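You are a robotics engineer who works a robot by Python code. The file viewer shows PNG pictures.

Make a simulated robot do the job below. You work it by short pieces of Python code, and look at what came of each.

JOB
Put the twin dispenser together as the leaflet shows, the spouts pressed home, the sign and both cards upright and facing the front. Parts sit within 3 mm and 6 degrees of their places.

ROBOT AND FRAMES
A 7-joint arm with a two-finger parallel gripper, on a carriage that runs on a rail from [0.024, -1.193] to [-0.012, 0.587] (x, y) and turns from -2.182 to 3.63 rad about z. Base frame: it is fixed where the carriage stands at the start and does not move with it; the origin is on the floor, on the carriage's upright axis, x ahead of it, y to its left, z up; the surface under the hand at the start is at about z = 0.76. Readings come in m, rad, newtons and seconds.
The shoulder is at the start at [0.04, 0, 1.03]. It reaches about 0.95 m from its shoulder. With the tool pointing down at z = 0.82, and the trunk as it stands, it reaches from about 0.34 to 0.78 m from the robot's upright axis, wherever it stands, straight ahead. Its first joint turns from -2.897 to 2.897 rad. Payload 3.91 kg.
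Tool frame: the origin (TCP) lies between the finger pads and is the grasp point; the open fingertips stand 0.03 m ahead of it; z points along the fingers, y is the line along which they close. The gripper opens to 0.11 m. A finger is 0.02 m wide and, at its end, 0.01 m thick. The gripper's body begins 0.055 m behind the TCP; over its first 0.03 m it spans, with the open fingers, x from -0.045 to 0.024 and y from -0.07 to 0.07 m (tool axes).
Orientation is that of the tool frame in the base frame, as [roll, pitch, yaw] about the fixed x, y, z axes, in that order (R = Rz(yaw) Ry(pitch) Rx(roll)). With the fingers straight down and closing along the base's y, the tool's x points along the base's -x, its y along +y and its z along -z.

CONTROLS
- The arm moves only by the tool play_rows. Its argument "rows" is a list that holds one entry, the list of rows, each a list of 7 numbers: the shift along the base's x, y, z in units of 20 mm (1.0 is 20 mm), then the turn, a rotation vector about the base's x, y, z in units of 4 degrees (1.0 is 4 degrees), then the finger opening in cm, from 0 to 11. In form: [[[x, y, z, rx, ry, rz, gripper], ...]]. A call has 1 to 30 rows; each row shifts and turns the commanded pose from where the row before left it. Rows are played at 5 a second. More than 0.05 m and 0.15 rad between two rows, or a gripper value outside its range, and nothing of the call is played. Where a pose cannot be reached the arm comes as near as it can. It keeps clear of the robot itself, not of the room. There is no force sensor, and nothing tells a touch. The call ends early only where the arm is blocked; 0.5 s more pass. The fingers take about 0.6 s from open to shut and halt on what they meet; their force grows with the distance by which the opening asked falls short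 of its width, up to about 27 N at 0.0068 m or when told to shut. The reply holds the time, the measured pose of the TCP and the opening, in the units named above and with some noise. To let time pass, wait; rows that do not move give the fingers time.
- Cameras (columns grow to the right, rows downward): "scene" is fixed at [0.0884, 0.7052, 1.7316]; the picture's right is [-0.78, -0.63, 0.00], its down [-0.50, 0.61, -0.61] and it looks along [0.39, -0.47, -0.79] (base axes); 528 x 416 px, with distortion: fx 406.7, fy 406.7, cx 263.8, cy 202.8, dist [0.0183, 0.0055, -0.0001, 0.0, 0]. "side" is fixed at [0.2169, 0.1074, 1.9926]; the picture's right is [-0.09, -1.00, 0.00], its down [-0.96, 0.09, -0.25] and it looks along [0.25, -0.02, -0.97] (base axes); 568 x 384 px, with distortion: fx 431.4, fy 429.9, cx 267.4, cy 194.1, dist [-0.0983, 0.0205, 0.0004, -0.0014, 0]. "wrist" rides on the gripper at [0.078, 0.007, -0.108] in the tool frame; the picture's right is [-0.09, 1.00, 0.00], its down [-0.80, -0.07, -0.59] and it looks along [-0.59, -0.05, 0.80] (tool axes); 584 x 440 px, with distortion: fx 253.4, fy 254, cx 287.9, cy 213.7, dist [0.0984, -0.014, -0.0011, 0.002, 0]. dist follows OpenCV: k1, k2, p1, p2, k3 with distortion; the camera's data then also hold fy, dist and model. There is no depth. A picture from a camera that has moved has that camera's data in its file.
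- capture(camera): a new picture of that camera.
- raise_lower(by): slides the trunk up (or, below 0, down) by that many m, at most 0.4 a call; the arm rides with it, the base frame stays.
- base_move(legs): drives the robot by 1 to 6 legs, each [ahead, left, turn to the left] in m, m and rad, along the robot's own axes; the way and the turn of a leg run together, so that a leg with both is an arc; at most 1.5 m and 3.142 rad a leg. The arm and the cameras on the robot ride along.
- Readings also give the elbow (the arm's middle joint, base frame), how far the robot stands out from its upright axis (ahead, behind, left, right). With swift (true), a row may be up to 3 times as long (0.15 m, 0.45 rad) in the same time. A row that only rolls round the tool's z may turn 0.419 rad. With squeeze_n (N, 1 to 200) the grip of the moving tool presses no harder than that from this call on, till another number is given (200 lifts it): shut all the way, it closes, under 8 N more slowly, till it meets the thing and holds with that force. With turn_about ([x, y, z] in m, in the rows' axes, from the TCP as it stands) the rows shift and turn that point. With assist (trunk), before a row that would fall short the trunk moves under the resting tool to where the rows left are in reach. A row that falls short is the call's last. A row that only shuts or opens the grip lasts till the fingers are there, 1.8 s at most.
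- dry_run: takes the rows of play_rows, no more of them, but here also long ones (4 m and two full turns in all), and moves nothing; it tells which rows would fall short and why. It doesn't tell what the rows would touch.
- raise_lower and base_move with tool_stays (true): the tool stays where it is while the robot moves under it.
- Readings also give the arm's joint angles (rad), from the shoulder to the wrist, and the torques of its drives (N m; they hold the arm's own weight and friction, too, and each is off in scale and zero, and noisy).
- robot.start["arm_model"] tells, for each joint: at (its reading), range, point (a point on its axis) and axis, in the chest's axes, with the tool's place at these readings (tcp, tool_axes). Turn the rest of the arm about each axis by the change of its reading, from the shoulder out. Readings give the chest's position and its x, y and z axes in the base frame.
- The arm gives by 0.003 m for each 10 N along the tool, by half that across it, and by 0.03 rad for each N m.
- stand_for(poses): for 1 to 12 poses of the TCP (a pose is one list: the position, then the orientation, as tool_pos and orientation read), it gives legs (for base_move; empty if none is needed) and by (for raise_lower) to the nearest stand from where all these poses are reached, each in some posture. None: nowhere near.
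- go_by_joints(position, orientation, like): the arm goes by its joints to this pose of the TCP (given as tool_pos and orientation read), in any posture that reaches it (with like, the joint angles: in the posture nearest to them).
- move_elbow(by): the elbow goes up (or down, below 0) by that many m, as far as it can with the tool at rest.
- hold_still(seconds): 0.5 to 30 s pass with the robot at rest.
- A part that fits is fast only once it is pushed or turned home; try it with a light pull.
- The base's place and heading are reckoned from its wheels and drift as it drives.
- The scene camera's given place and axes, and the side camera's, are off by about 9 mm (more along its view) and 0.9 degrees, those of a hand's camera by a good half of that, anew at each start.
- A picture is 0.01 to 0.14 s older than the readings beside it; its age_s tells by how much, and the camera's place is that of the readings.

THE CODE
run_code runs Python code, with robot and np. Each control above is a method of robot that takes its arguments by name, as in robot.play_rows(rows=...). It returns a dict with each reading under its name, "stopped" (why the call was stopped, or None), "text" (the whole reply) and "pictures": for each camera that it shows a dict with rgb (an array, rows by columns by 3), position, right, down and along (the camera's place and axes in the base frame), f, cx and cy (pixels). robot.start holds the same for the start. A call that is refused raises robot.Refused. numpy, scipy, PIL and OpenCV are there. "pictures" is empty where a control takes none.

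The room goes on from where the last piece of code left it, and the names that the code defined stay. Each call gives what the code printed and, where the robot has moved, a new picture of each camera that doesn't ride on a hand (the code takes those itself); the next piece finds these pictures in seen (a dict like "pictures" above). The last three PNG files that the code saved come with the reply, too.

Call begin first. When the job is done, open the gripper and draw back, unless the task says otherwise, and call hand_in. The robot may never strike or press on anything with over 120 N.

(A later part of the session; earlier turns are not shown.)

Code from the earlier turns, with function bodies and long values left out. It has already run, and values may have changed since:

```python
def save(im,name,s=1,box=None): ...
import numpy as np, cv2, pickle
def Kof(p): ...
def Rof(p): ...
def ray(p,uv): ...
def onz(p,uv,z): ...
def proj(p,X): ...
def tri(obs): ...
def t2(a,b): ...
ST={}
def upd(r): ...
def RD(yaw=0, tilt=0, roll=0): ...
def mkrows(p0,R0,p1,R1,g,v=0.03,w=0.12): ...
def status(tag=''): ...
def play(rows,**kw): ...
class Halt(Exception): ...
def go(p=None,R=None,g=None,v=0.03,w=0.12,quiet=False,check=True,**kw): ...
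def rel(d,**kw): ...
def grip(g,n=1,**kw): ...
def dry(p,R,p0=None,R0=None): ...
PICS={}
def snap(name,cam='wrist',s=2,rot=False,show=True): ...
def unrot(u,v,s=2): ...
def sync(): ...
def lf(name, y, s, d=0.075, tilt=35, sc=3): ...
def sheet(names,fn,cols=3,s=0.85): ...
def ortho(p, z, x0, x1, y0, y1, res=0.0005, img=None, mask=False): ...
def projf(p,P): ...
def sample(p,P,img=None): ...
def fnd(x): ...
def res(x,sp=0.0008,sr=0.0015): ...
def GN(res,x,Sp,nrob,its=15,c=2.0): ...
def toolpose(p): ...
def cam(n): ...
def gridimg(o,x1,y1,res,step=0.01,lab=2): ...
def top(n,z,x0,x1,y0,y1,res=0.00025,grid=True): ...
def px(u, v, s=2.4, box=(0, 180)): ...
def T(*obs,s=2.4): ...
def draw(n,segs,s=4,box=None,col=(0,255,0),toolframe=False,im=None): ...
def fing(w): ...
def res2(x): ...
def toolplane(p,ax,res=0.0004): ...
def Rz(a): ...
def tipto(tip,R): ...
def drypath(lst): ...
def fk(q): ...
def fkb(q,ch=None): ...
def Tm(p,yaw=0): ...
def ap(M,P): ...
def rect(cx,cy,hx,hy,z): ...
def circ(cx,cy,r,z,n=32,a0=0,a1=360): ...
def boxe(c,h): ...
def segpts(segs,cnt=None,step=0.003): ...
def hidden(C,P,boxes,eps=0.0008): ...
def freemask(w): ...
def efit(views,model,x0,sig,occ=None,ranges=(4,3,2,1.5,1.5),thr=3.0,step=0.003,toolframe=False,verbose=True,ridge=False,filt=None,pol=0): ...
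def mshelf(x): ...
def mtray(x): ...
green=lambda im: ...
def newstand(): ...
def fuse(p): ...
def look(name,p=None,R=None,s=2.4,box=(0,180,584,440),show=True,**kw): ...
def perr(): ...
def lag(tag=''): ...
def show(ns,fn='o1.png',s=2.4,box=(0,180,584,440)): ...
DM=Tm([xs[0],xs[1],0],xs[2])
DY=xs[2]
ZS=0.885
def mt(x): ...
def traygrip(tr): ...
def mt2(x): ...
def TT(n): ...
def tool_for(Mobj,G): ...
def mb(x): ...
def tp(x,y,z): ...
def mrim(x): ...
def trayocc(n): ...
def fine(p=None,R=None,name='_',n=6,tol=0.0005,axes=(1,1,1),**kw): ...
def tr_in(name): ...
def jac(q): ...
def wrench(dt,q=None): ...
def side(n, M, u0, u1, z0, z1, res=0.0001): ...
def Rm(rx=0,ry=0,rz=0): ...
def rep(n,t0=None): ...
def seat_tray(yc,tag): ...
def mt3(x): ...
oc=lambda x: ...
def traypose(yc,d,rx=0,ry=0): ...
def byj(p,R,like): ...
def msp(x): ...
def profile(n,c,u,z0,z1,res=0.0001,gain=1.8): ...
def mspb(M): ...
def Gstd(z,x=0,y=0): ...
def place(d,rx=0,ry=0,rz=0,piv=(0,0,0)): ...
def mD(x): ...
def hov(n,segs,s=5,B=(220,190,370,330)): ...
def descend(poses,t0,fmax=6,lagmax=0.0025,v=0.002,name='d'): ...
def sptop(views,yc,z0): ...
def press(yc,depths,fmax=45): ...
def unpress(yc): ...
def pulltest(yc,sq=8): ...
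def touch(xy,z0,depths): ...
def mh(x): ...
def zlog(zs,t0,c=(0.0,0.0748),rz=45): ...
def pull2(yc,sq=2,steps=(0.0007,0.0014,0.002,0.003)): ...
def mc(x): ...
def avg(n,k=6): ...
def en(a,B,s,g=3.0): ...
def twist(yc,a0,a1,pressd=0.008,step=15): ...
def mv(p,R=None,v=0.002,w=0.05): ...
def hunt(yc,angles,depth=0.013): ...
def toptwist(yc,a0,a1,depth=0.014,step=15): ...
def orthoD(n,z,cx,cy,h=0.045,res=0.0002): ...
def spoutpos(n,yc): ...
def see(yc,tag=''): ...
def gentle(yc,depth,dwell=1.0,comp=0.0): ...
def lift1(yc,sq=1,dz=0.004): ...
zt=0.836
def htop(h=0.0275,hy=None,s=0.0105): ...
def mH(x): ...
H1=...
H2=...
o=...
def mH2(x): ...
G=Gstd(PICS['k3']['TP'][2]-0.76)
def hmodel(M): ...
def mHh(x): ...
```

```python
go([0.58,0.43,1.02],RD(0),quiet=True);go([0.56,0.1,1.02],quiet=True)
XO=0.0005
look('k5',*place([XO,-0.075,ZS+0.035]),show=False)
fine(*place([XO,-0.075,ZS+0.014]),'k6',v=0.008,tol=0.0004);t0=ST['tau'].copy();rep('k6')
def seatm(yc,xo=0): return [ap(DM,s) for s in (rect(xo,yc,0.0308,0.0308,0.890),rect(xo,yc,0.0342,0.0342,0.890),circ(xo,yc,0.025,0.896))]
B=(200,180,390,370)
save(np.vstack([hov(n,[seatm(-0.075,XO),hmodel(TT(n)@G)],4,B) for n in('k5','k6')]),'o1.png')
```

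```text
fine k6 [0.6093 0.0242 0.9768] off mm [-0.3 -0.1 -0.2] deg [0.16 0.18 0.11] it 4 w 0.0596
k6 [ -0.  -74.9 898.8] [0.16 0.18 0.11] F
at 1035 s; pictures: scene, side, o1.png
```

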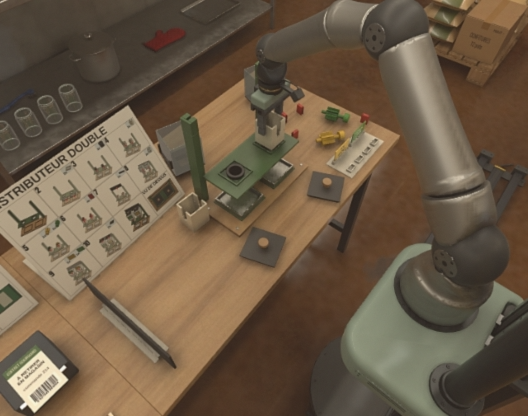

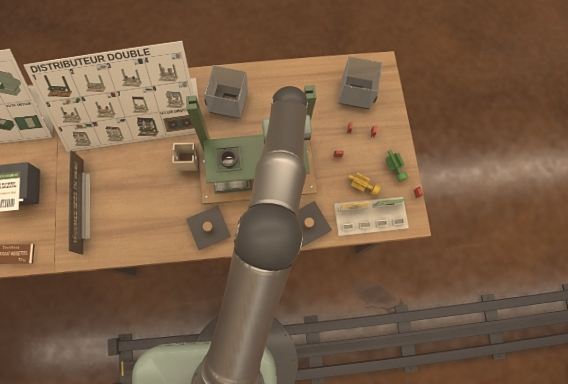

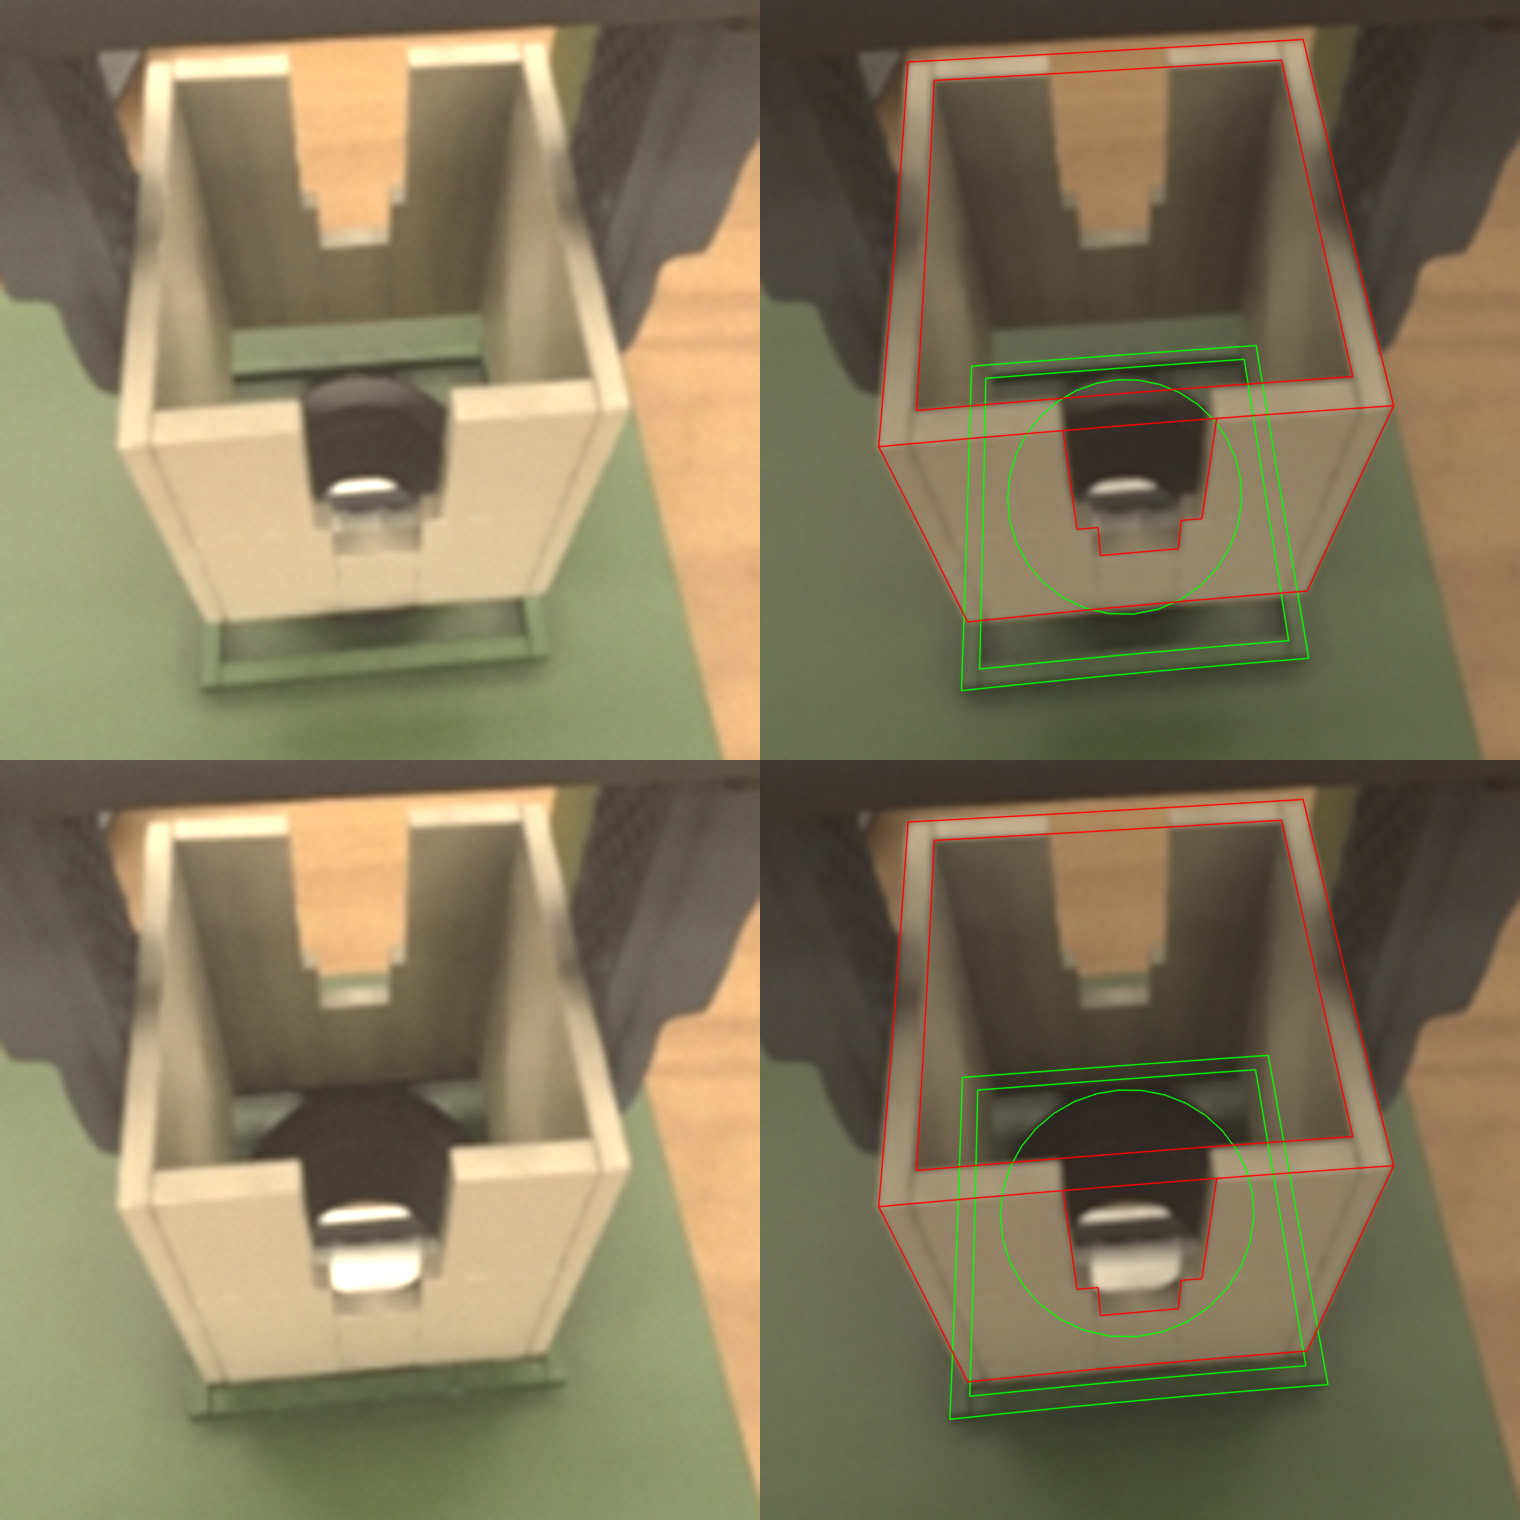

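```python
def relfit(n,yc):
    M=TT(n)@G
    def mf(x): return [ap(DM,[(x[0]-0.0342,yc+x[1]+0.03,0.890),(x[0]-0.0342,yc+x[1]-0.03,0.890)])]
    def mh(x): return [ap(M@Tm([x[0],x[1],0]),[(-0.03,0.03,0.02),(-0.03,0.03,0),(-0.03,-0.03,0),(-0.03,-0.03,0.02)])]
    f=efit([n],mf,[0.0008,0],[.002,.002],ranges=(1.5,1.5,1),thr=1.5,verbose=False,pol=0)
    h=efit([n],mh,[0,0],[.002,.002],ranges=(2,1.5,1),thr=3,verbose=False)
    hp=ap(np.linalg.inv(DM)@M,[h[0],h[1],0]);print(n,'frame x %.2f'%(f[0]*1000),'housing',(hp*1000).round(2),'h',(h*1000).round(2));return f,h
relfit('k5',-0.075);relfit('k6',-0.075)
def prof(n,P0,P1,k=41):
    c=cam(n);ts=np.linspace(0,1,k);return [int(sample(c,ap(DM,np.array([[np.array(P0)*(1-t)+np.array(P1)*t+[0,dy,0] for dy in np.linspace(-0.015,0.015,11)]]))).mean()) for t in ts]
for n in('k5','k6'): print(prof(n,(-0.040,-0.075,0.89),(-0.020,-0.075,0.89)))
print(prof('v',(-0.040,-0.075,0.89),(-0.020,-0.075,0.89)));print(prof('v',(0.040,-0.075,0.89),(0.020,-0.075,0.89)))
print(prof('m2',(-0.040,-0.075,0.89),(-0.020,-0.075,0.89)));print(prof('m2',(0.040,-0.075,0.89),(0.020,-0.075,0.89)))
```

```text
k5 frame x 1.06 housing [  0.34 -75.33 920.79] h [-0.44  0.22]
k6 frame x 1.00 housing [ -0.48 -74.63 898.78] h [-0.44  0.28]
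[77, 77, 76, 75, 73, 71, 68, 66, 64, 62, 60, 57, 57, 62, 71, 78, 80, 80, 80, 79, 76, 69, 61, 58, 57, 57, 57, 56, 55, 55, 54, 52, 51, 49, 52, 66, 88, 109, 120, 124, 125]
[60, 59, 59, 59, 57, 56, 55, 55, 54, 53, 52, 52, 53, 55, 58, 59, 60, 59, 60, 60, 57, 55, 59, 76, 98, 110, 114, 114, 115, 116, 117, 117, 118, 119, 119, 120, 120, 120, 121, 121, 122]
[75, 74, 73, 72, 71, 69, 67, 63, 60, 57, 55, 55, 63, 75, 79, 79, 77, 76, 76, 73, 62, 51, 50, 51, 52, 53, 54, 54, 54, 54, 53, 52, 52, 53, 55, 56, 56, 56, 57, 56, 56]
[94, 94, 93, 93, 93, 93, 93, 93, 92, 91, 92, 94, 96, 97, 97, 94, 84, 67, 51, 42, 40, 43, 47, 51, 55, 59, 64, 67, 70, 71, 72, 71, 71, 70, 69, 69, 69, 68, 67, 64, 62]
[92, 91, 90, 88, 85, 82, 79, 75, 71, 68, 65, 68, 79, 90, 97, 99, 100, 99, 96, 92, 88, 86, 87, 88, 89, 90, 90, 92, 92, 93, 94, 94, 94, 95, 95, 95, 95, 95, 95, 95, 94]
[95, 95, 94, 94, 93, 92, 92, 91, 90, 90, 91, 93, 95, 96, 97, 95, 90, 80, 70, 61, 58, 59, 64, 69, 73, 76, 78, 80, 82, 84, 86, 88, 89, 90, 91, 91, 91, 89, 87, 84, 81]
at 1035 s; pictures: none, as the robot has not moved
```

```python
tgt=lambda z:place([0.0011,-0.0751,ZS+z])
fine(*tgt(0.0135),'k6',tol=0.0004);t0=ST['tau'].copy();relfit('k6',-0.075)
ok=descend([tgt(z) for z in(0.009,0.0065)],t0,fmax=3,lagmax=0.002);relfit('d',-0.075)
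if ok: ok=descend([tgt(z) for z in(0.003,0.001,-0.0005)],t0,fmax=3,lagmax=0.002)
save(hov('d',[seatm(-0.075,0.001),hmodel(TT('d')@G)],4,B),'o1.png')
```

```text
fine k6 [0.6107 0.0246 0.9756] off mm [ 0.5  0.4 -1. ] deg [0.12 0.18 0.09] it 5 w 0.0596
k6 frame x 0.78 housing [  0.95 -74.29 897.52] h [-0.46  0.24]
d [  1.7 -74.8 893.4] [0.13 0.17 0.1 ] F [-2.19  0.62  0.84 -0.15 -0.4  -0.  ]
d [  1.8 -74.7 890. ] [0.13 0.21 0.14] F [-1.67  0.4   0.87 -0.14 -0.35 -0.02]
d frame x 1.50 housing [  1.4  -74.45 890.  ] h [-0.35  0.28]
d [  1.3 -75.4 886.6] [0.11 0.26 0.12] F [-0.47 -0.05  0.23  0.02 -0.08 -0.01]
d [  1.2 -74.6 885.9] [-0.06  0.02  0.18] F [ 1.62 -1.57  0.8   0.05 -0.05  0.1 ]
d [  1.  -74.8 884.9] [-0.1   0.31  0.16] F [-2.08 -1.81  2.02 -0.07 -0.21  0.03]
at 1048 s; pictures: scene, side, o1.png
```

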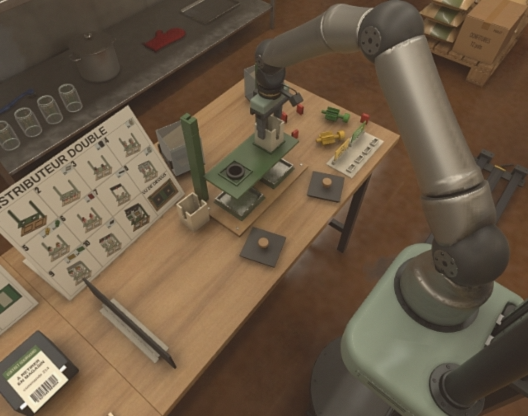

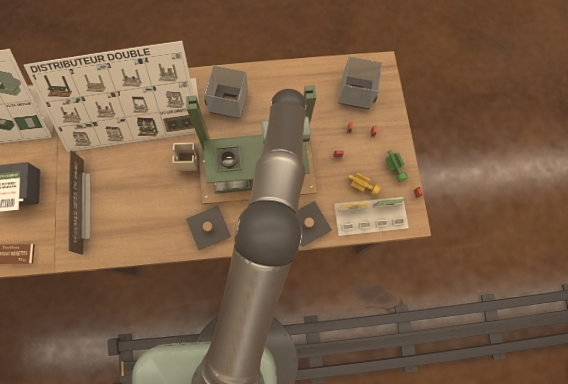

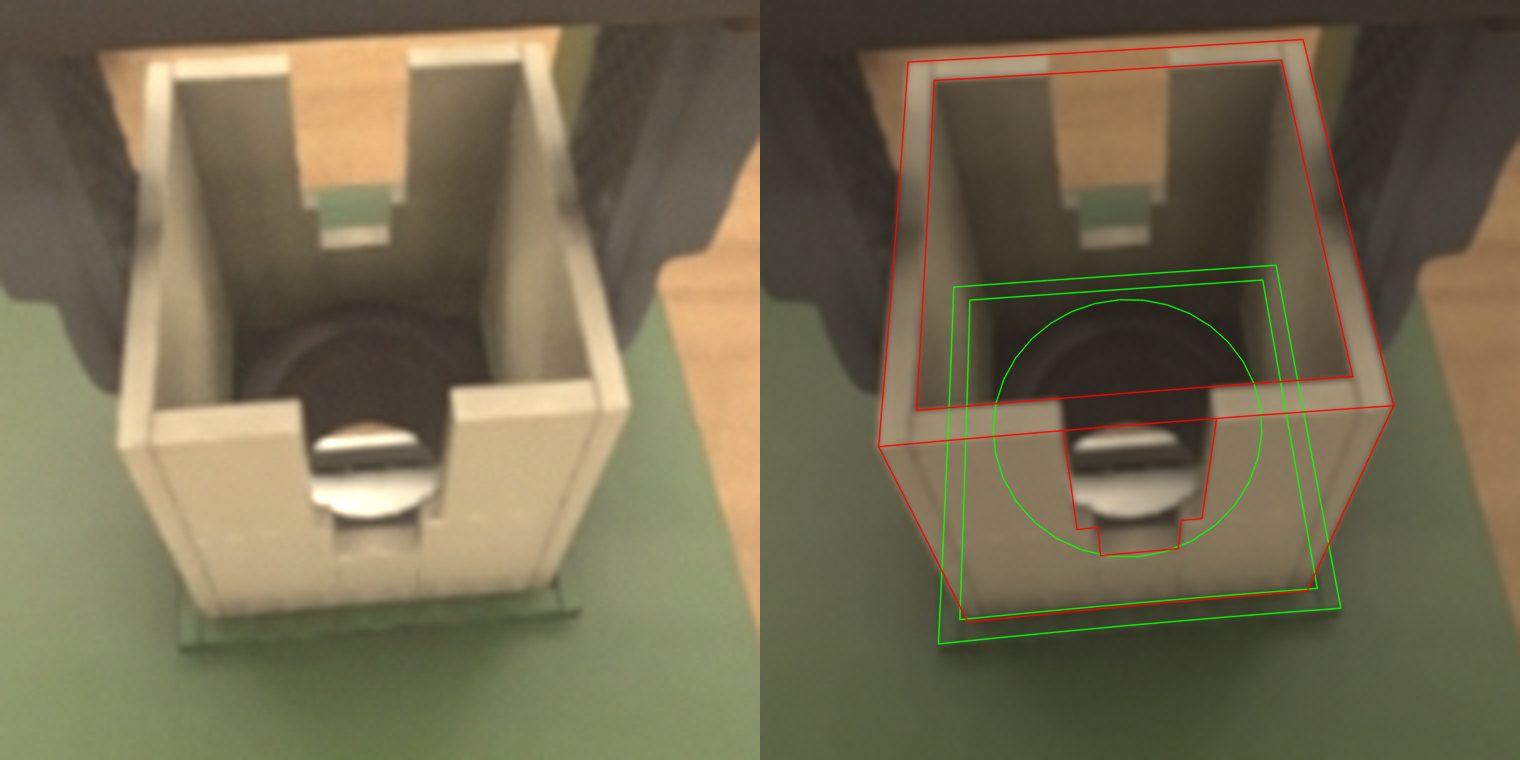

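```python
grip(0.075,3,squeeze_n=200)
rel([0,0,0.06],v=0.015,quiet=True)
look('k7',ap(DM,[0.02,-0.075,1.03]),show=False)
go([0.54,0.1,1.05],quiet=True);go([0.55,0.33,1.0],RD(-45),quiet=True,g=0.08)
yw=H2[2]-180
go([0.60,0.33,0.96],RD(yw),quiet=True)
fine([H2[0],H2[1],0.90],RD(yw),'k1',tol=0.001,v=0.015);status()
print(efit(['k1'],mH2,H2[:3],[.003,.003,2],ridge=1,ranges=(3,2,1.5,1.5)))
show(['k7','k1'])
```

```text
grip -> 0.0745
fine k1 [0.6525 0.3042 0.9006] off mm [0.  0.3 0.6] deg [0.19 0.07 0.19] it 1 w 0.0795
 pos [0.6526 0.3028 0.901 ] err mm [ 0.1 -1.1  1. ] deg [0.2 0.1 0.2] w 0.0795 q [-0.26  0.96 -0.15  1.35  0.17  0.85  1.68] stop None
fit [ 0.6518  0.3042 86.6491] n [52] med px 0.24
[ 0.6518  0.3042 86.6491]
at 1060 s; pictures: scene, side, o1.png
```

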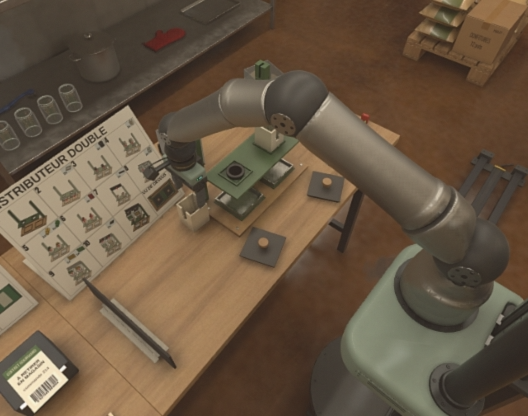

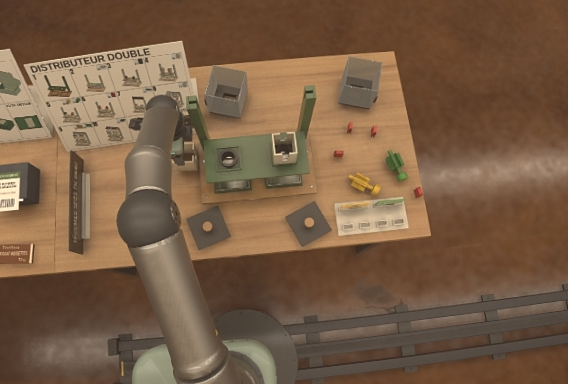

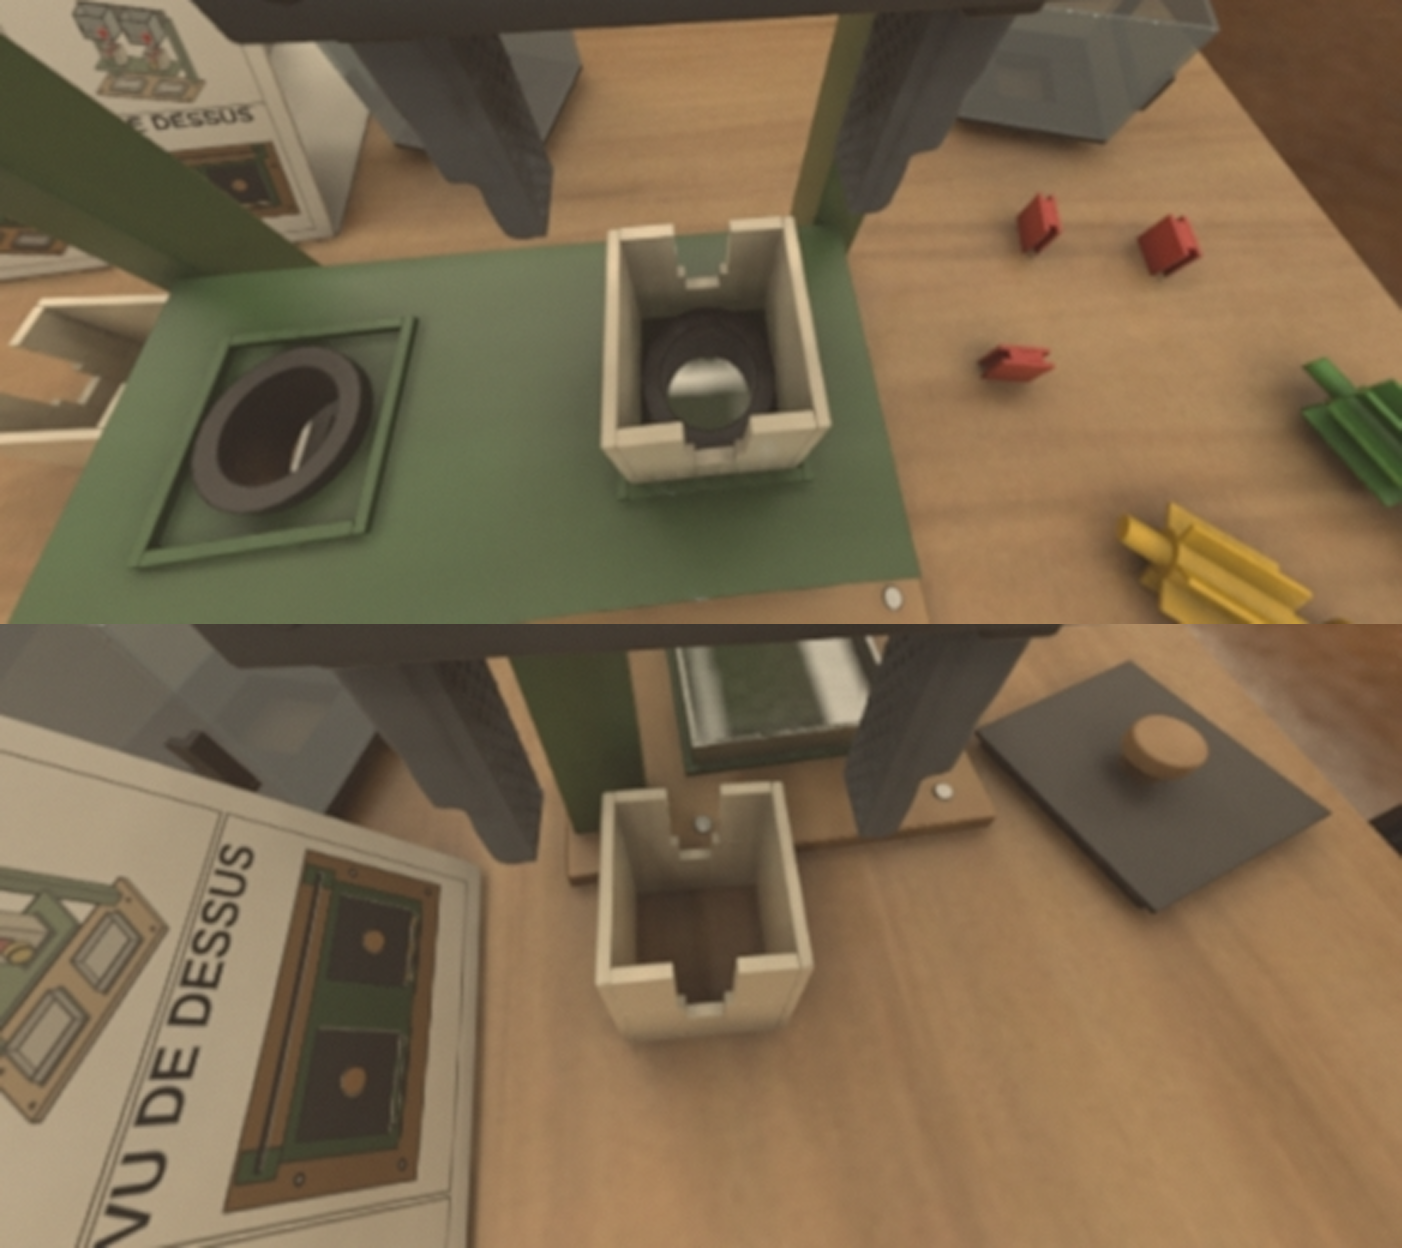

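```python
fine([0.6522,0.3041,0.838],RD(yw),'k2',v=0.01)
grip(0.0,1,squeeze_n=20);look('k3',show=False);lag()
rel([0,0.005,0.04],v=0.01,quiet=True);look('k4',show=False)
G=Gstd(PICS['k3']['TP'][2]-0.76)
print(np.linalg.inv(G)@np.linalg.inv(TT('k3'))@Tm([0.6522,0.3041,0.76],yw))
go([0.60,0.34,0.95],quiet=True);go([0.55,0.34,1.02],RD(-45),quiet=True);go([0.55,0.25,1.02],RD(0),quiet=True);go([0.56,0.175,1.02],quiet=True)
tgt=lambda z:place([0.001,0.075,ZS+z])
look('k5',*tgt(0.035),show=False)
fine(*tgt(0.0135),'k6',v=0.008,tol=0.0004);t0=ST['tau'].copy();rep('k6')
relfit('k5',0.075);relfit('k6',0.075)
save(np.vstack([hov(n,[seatm(0.075,0.001),hmodel(TT(n)@G)],4,B) for n in('k5','k6')]),'o1.png')
```

```text
fine k2 [0.6518 0.3037 0.8378] off mm [-0.4 -0.4 -0.2] deg [-0.02 -0.07 -0.14] it 3 w 0.0795
grip -> 0.0595
 at [0.6519 0.3037 0.8378] off mm [-0.3 -0.4 -0.2] deg [-0.02 -0.07 -0.14] w 0.0594 tau [ -0.21 -25.12  -1.57  -5.96   0.07   0.05   0.04]
[[ 1.     -0.0025  0.0003 -0.0004]
 [ 0.0025  1.      0.0012  0.0002]
 [-0.0003 -0.0012  1.     -0.    ]
 [ 0.      0.      0.      1.    ]]
fine k6 [0.6075 0.1744 0.9756] off mm [ 0.2  0.1 -0.7] deg [-0.02  0.13 -0.05] it 5 w 0.0594
k6 [  1.   75.  897.8] [-0.02  0.13 -0.05] F 
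k5 frame x 0.57 housing [  0.08  74.06 921.51] h [-1.19 -0.04]
k6 frame x -0.03 housing [ -0.2   75.05 897.78] h [-1.22  0.02]
at 1083 s; pictures: scene, side, o1.png
```

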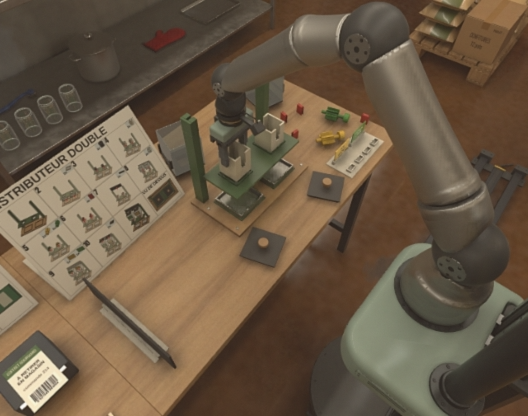

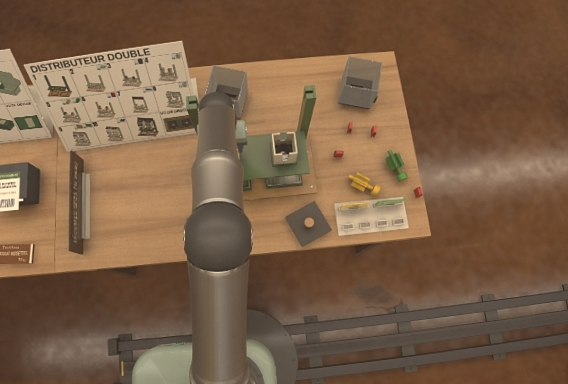

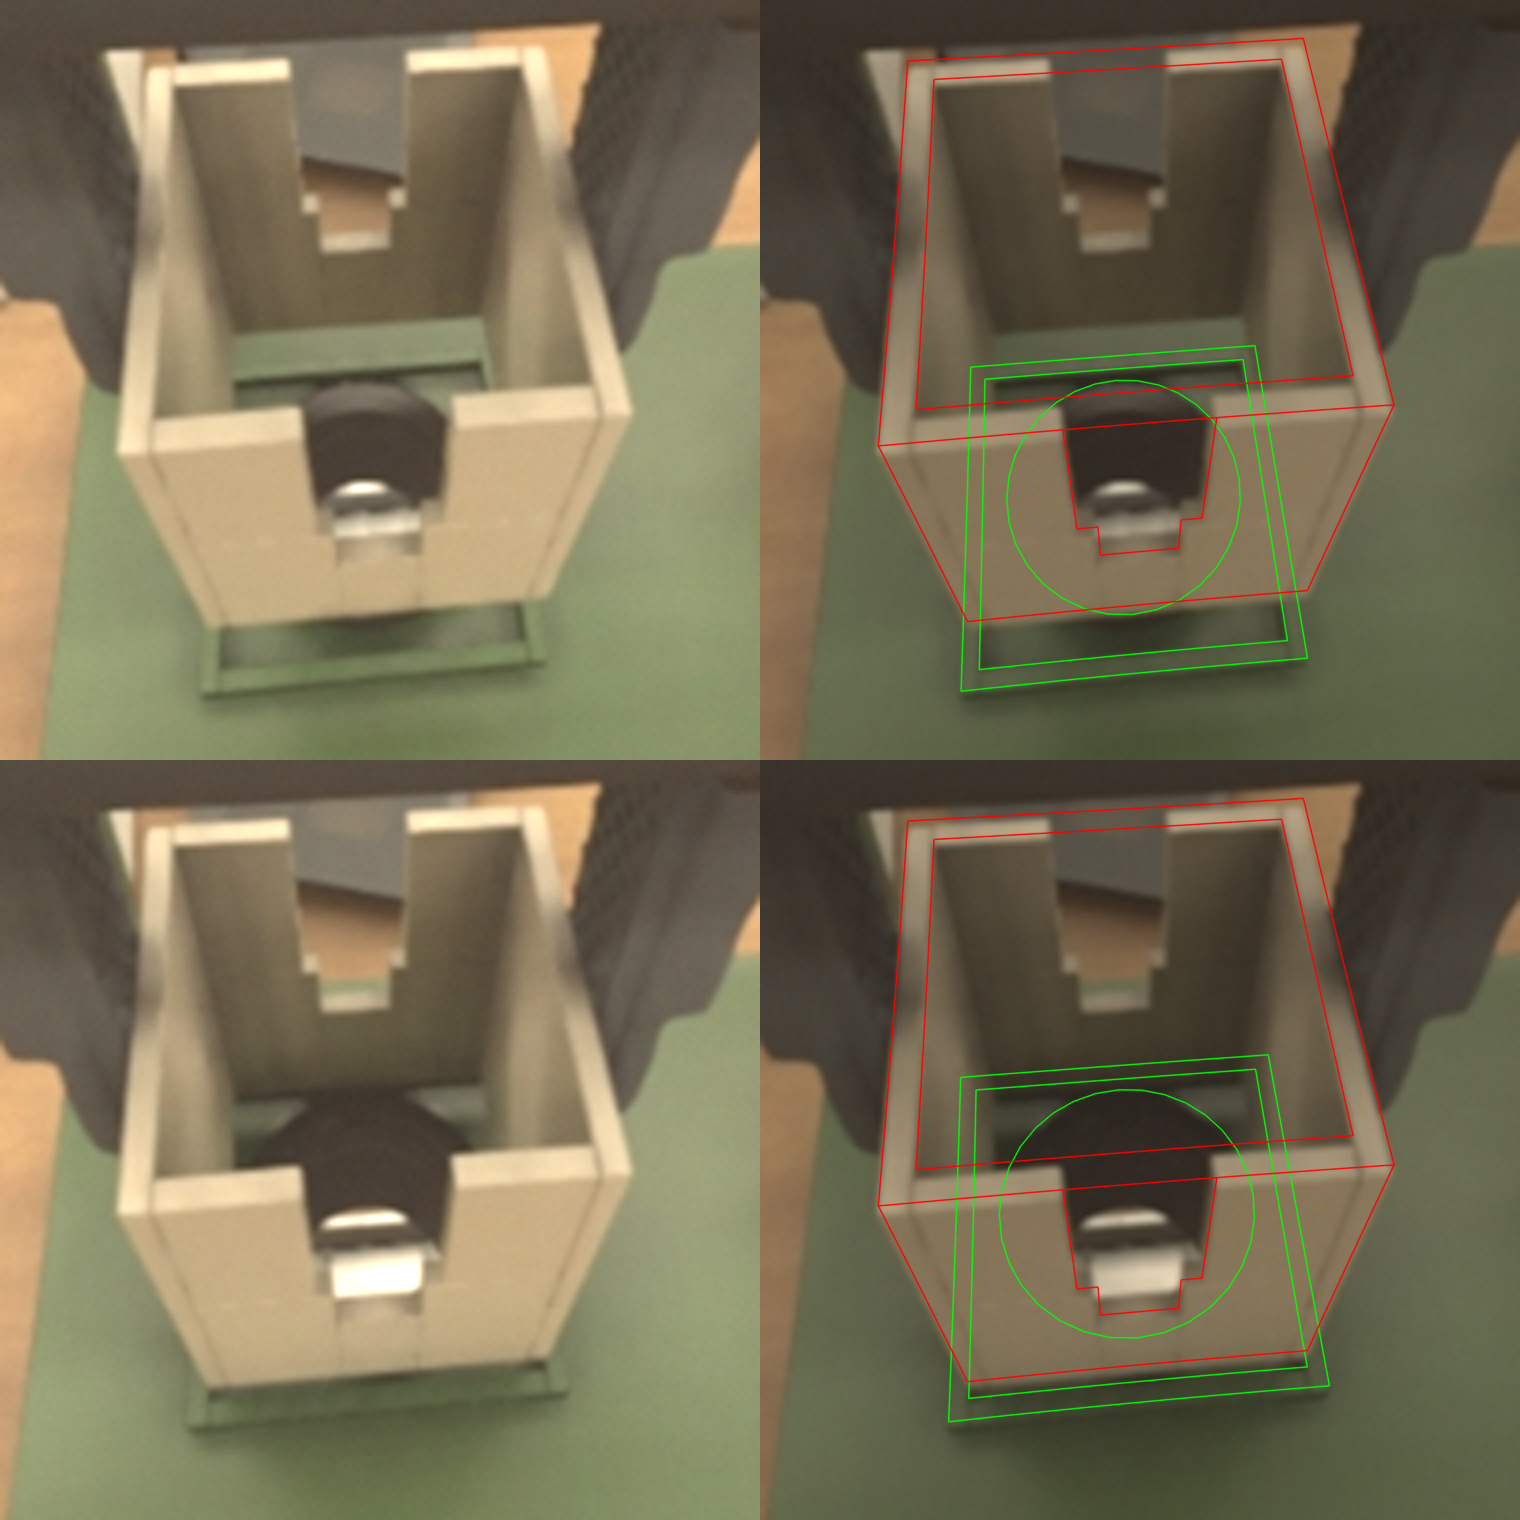

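```python
tgt=lambda z:place([0.0012,0.075,ZS+z])
ok=descend([tgt(z) for z in(0.009,0.0068)],t0,fmax=3,lagmax=0.002);relfit('d',0.075)
if ok: ok=descend([tgt(z) for z in(0.003,0.001,-0.0005)],t0,fmax=3,lagmax=0.002)
save(hov('d',[seatm(0.075,0.0005),hmodel(TT('d')@G)],4,B),'o1.png')
```

```text
d [  1.5  74.8 892.4] [-0.01  0.09 -0.03] F [ 1.71  0.05 -0.76 -0.17  0.31 -0.08]
d [  1.7  75.8 890.5] [ 0.19 -0.04 -0.02] F [ 1.88 -0.09  2.54 -0.06  0.47 -0.02]
d frame x -0.19 housing [  0.61  75.79 890.51] h [-1.13 -0.01]
d [  1.9  75.5 891. ] [ 0.64 -0.05 -0.04] F [ 2.09  0.45  8.7   0.06  0.27 -0.07]
  contact: lag 3.0 mm
at 1087 s; pictures: scene, side, o1.png
```

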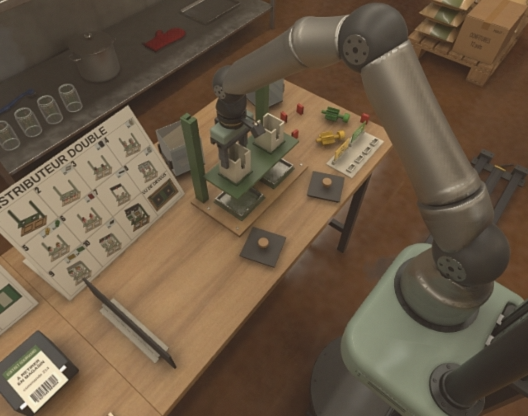

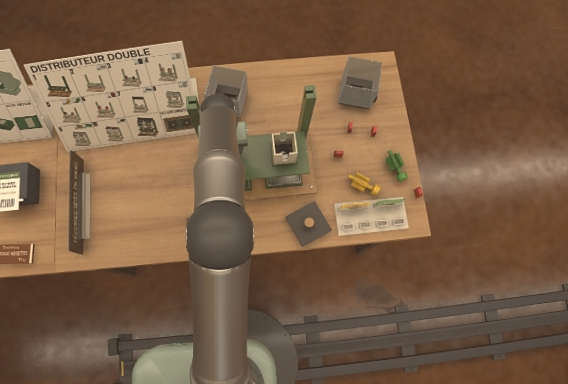

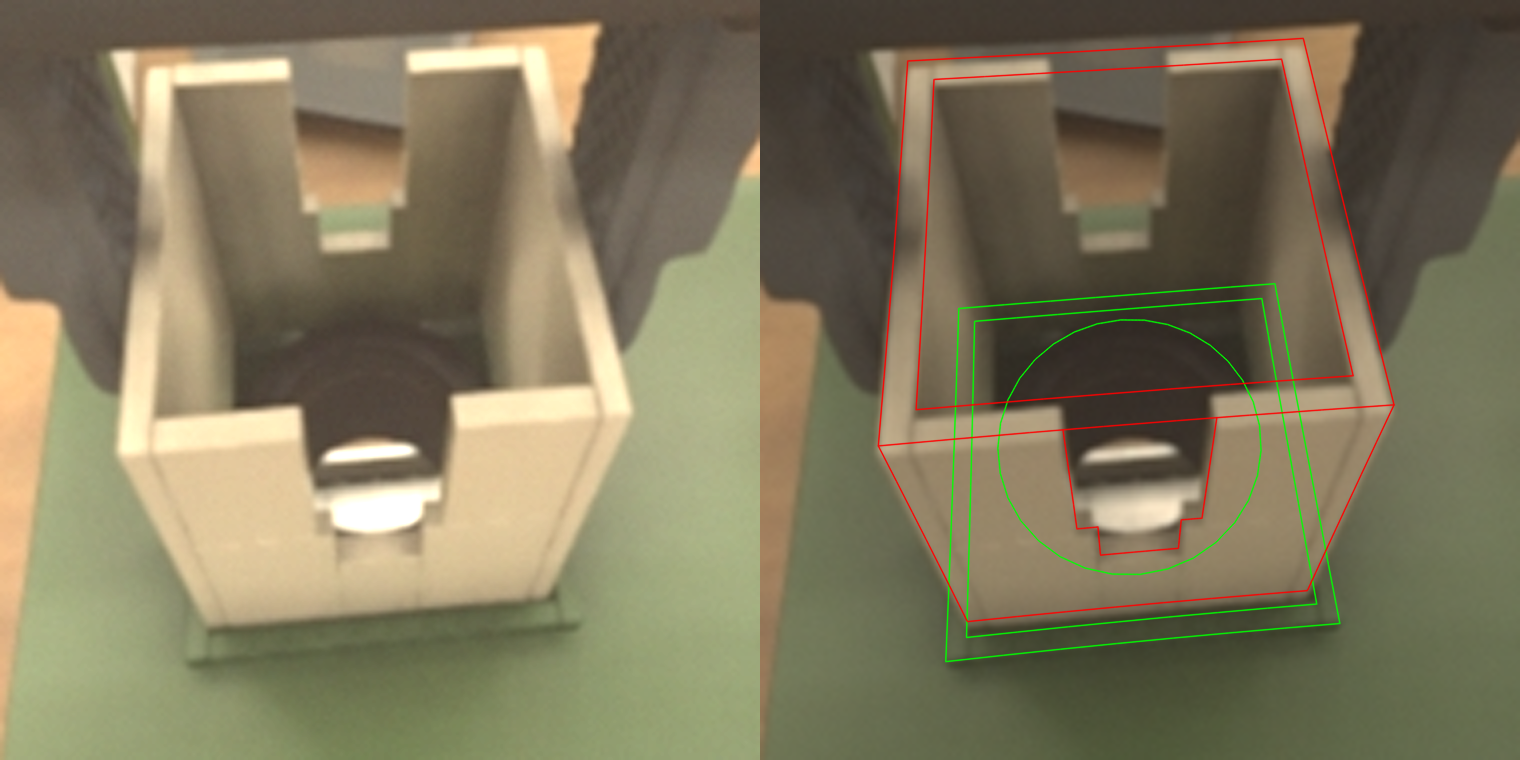

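```python
tgt=lambda z:place([0.0007,0.0742,ZS+z])
look('d',*place([0.0012,0.075,ZS+0.0085]),show=False,v=0.002);rep('d',t0)
look('d',*tgt(0.0085),show=False,v=0.002);rep('d',t0);relfit('d',0.075)
ok=descend([tgt(z) for z in(0.006,0.004,0.001,-0.0005)],t0,fmax=3,lagmax=0.002)
save(hov('d',[seatm(0.075,0.0005),hmodel(TT('d')@G)],4,B),'o1.png')
```

```text
d [  1.2  74.8 891.9] [-0.03 -0.03 -0.08] F [ 0.7   0.1  -0.26 -0.11  0.19 -0.02]
d [  1.6  73.7 892.9] [-0.04 -0.   -0.11] F [ 1.76  0.53 -0.33 -0.29  0.4  -0.08]
d frame x 0.04 housing [  0.39  73.71 892.92] h [-1.2  -0.03]
d [  1.8  73.6 890.7] [ 0.03 -0.06 -0.05] F [ 2.41  0.61  0.97 -0.29  0.57 -0.04]
d [  2.2  73.2 891.1] [-0.32 -0.02 -0.07] F [ 1.82  0.81  6.11 -0.38  0.61 -0.07]
  contact: lag 2.1 mm
at 1092 s; pictures: scene, side, o1.png
```

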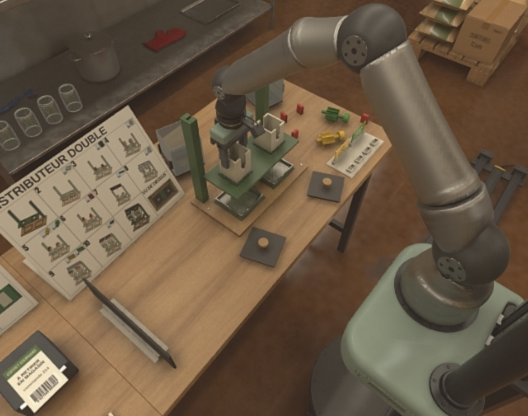

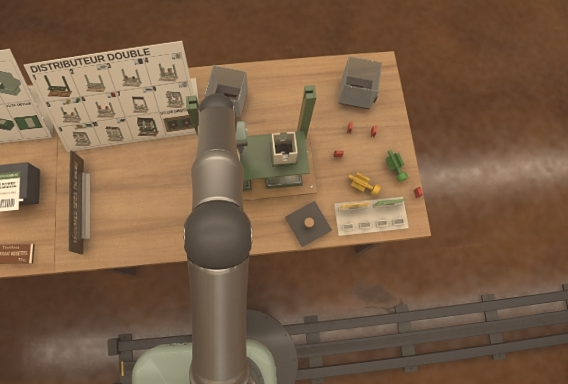

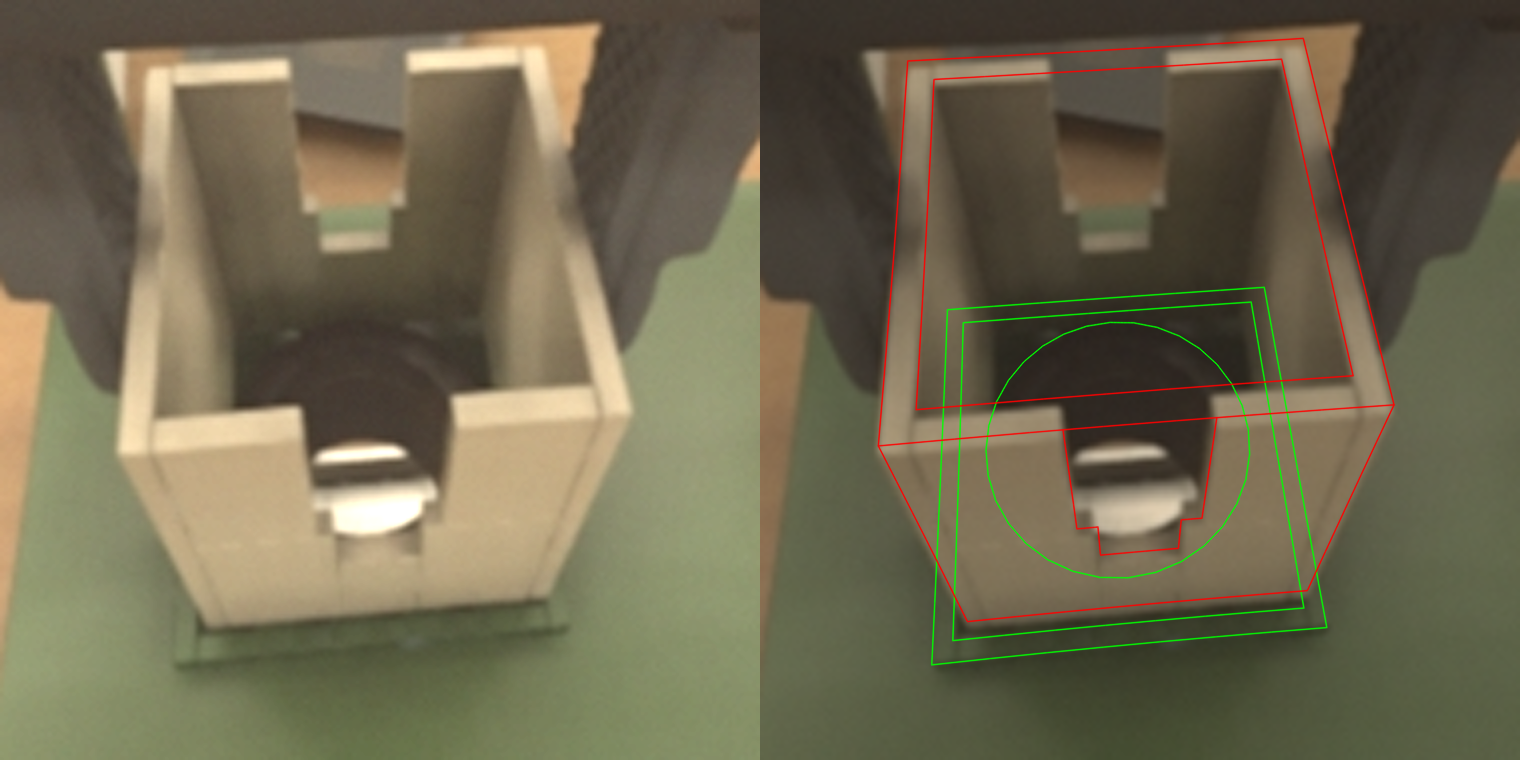

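```python
tgt=lambda z:place([0.0012,0.0747,ZS+z])
look('d',*place([0.0007,0.0745,ZS+0.0085]),show=False,v=0.002);rep('d',t0)
fine(*tgt(0.0075),'d',tol=0.00035,axes=(1,1,0.5),n=8);rep('d',t0);relfit('d',0.075)
ok=descend([tgt(z) for z in(0.004,0.001,-0.0005)],t0,fmax=3,lagmax=0.0018)
save(hov('d',[seatm(0.075,0.0005),hmodel(TT('d')@G)],4,B),'o1.png')
```

```text
d [  0.7  73.8 892.5] [ 0.04 -0.02  0.  ] F [ 1.38  0.17 -0.41 -0.2   0.28 -0.06]
fine d [0.6083 0.1741 0.9708] off mm [0.8 0.1 0.5] deg [0.01 0.05 0.01] it 7 w 0.0594
d [  1.9  74.8 893. ] [0.01 0.05 0.01] F [ 3.15  0.2  -0.41 -0.13  0.66 -0.02]
d frame x 0.64 housing [  0.75  74.75 893.01] h [-1.17 -0.02]
d [  1.6  75.2 888.5] [-0.02  0.02  0.02] F [ 2.15  0.13 -1.24 -0.24  0.46 -0.05]
d [  1.9  74.9 886.3] [ 0.29 -0.03  0.05] F [ 1.02  3.11  0.   -0.22  0.17 -0.05]
d [  1.2  74.6 885.1] [0.25 0.11 0.06] F [ 1.09  2.98  1.36 -0.1   0.57  0.01]
at 1105 s; pictures: scene, side, o1.png
```

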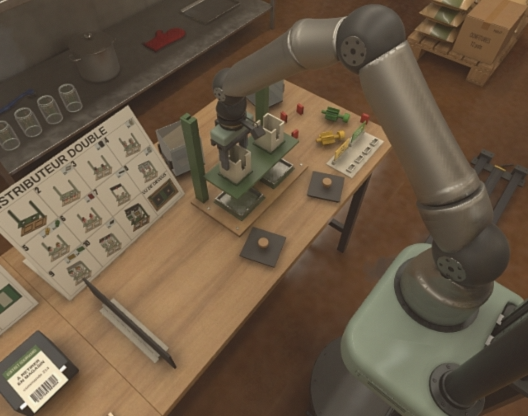

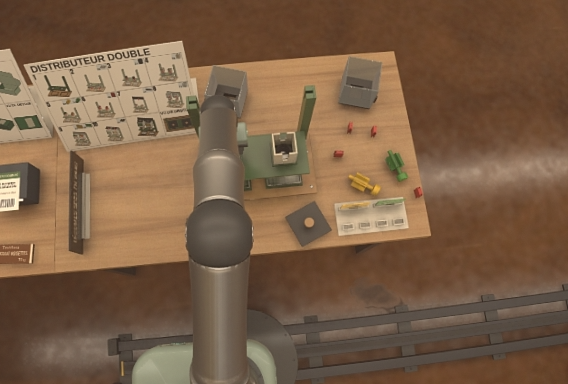

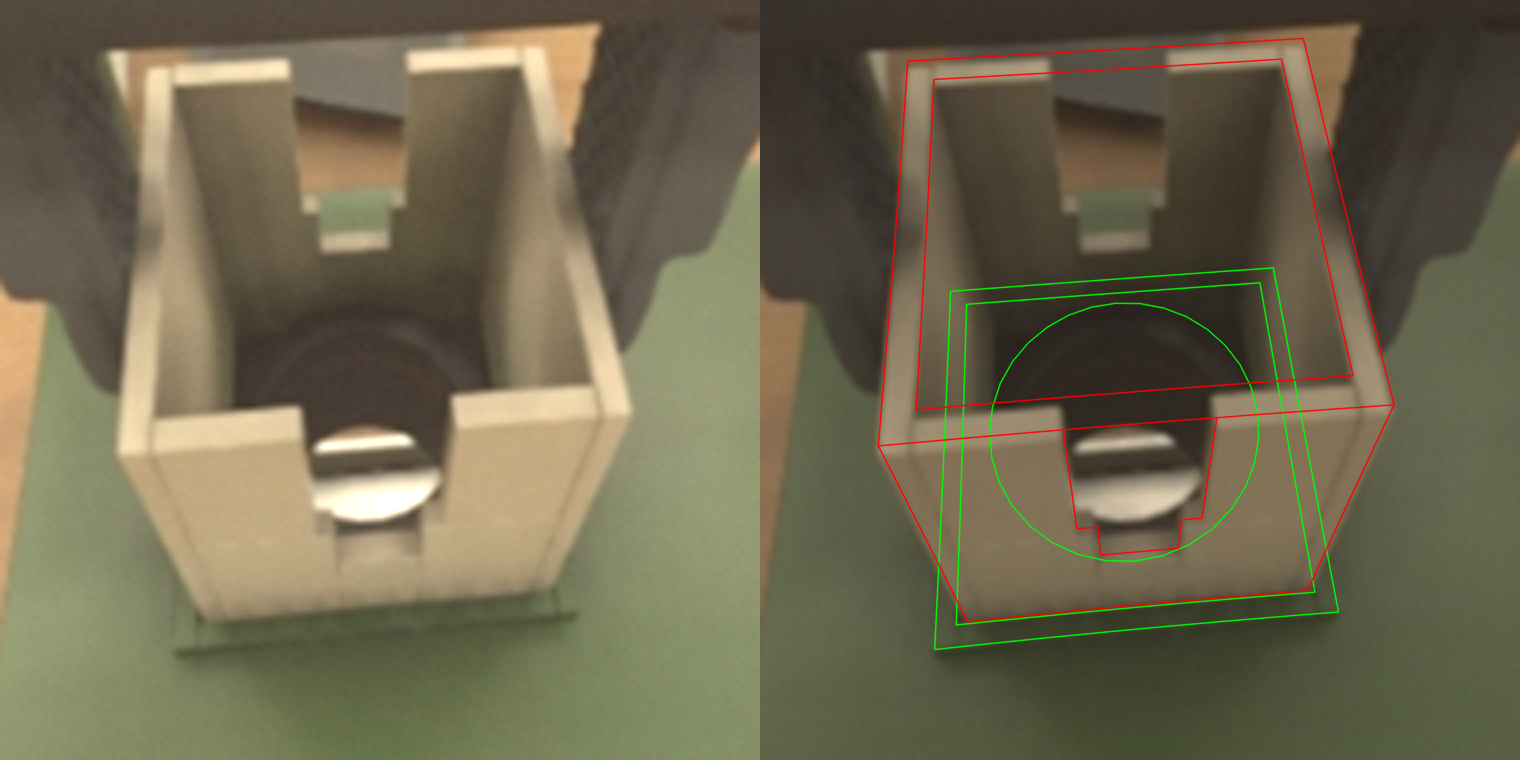

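```python
grip(0.075,3,squeeze_n=200)
rel([0,0,0.06],v=0.015,quiet=True)
look('k8',ap(DM,[0.0,0.075,1.02]),RD(DY,-12),show=False);a8=avg('k8',4)
look('k9',ap(DM,[0.0,-0.075,1.02]),RD(DY,-12),show=False);a9=avg('k9',4)
look('k10',ap(DM,[-0.085,-0.075,0.915]),RD(DY,50),show=False) if 0 else None
def od(n,z,yc,g=2.5):
    o=orthoD(n,z,0,yc,0.045,0.000125)[0];return gridimg(np.clip(o*g-30,0,255).astype(np.uint8),0.045,0.045,0.000125,0.005,2)
save(np.hstack([od('k8',0.896,0.075),od('k9',0.896,-0.075)]),'o1.png')
show(['k8','k9'],'o2.png')
```

```text
grip -> 0.0744
at 1111 s; pictures: scene, side, o1.png, o2.png
```

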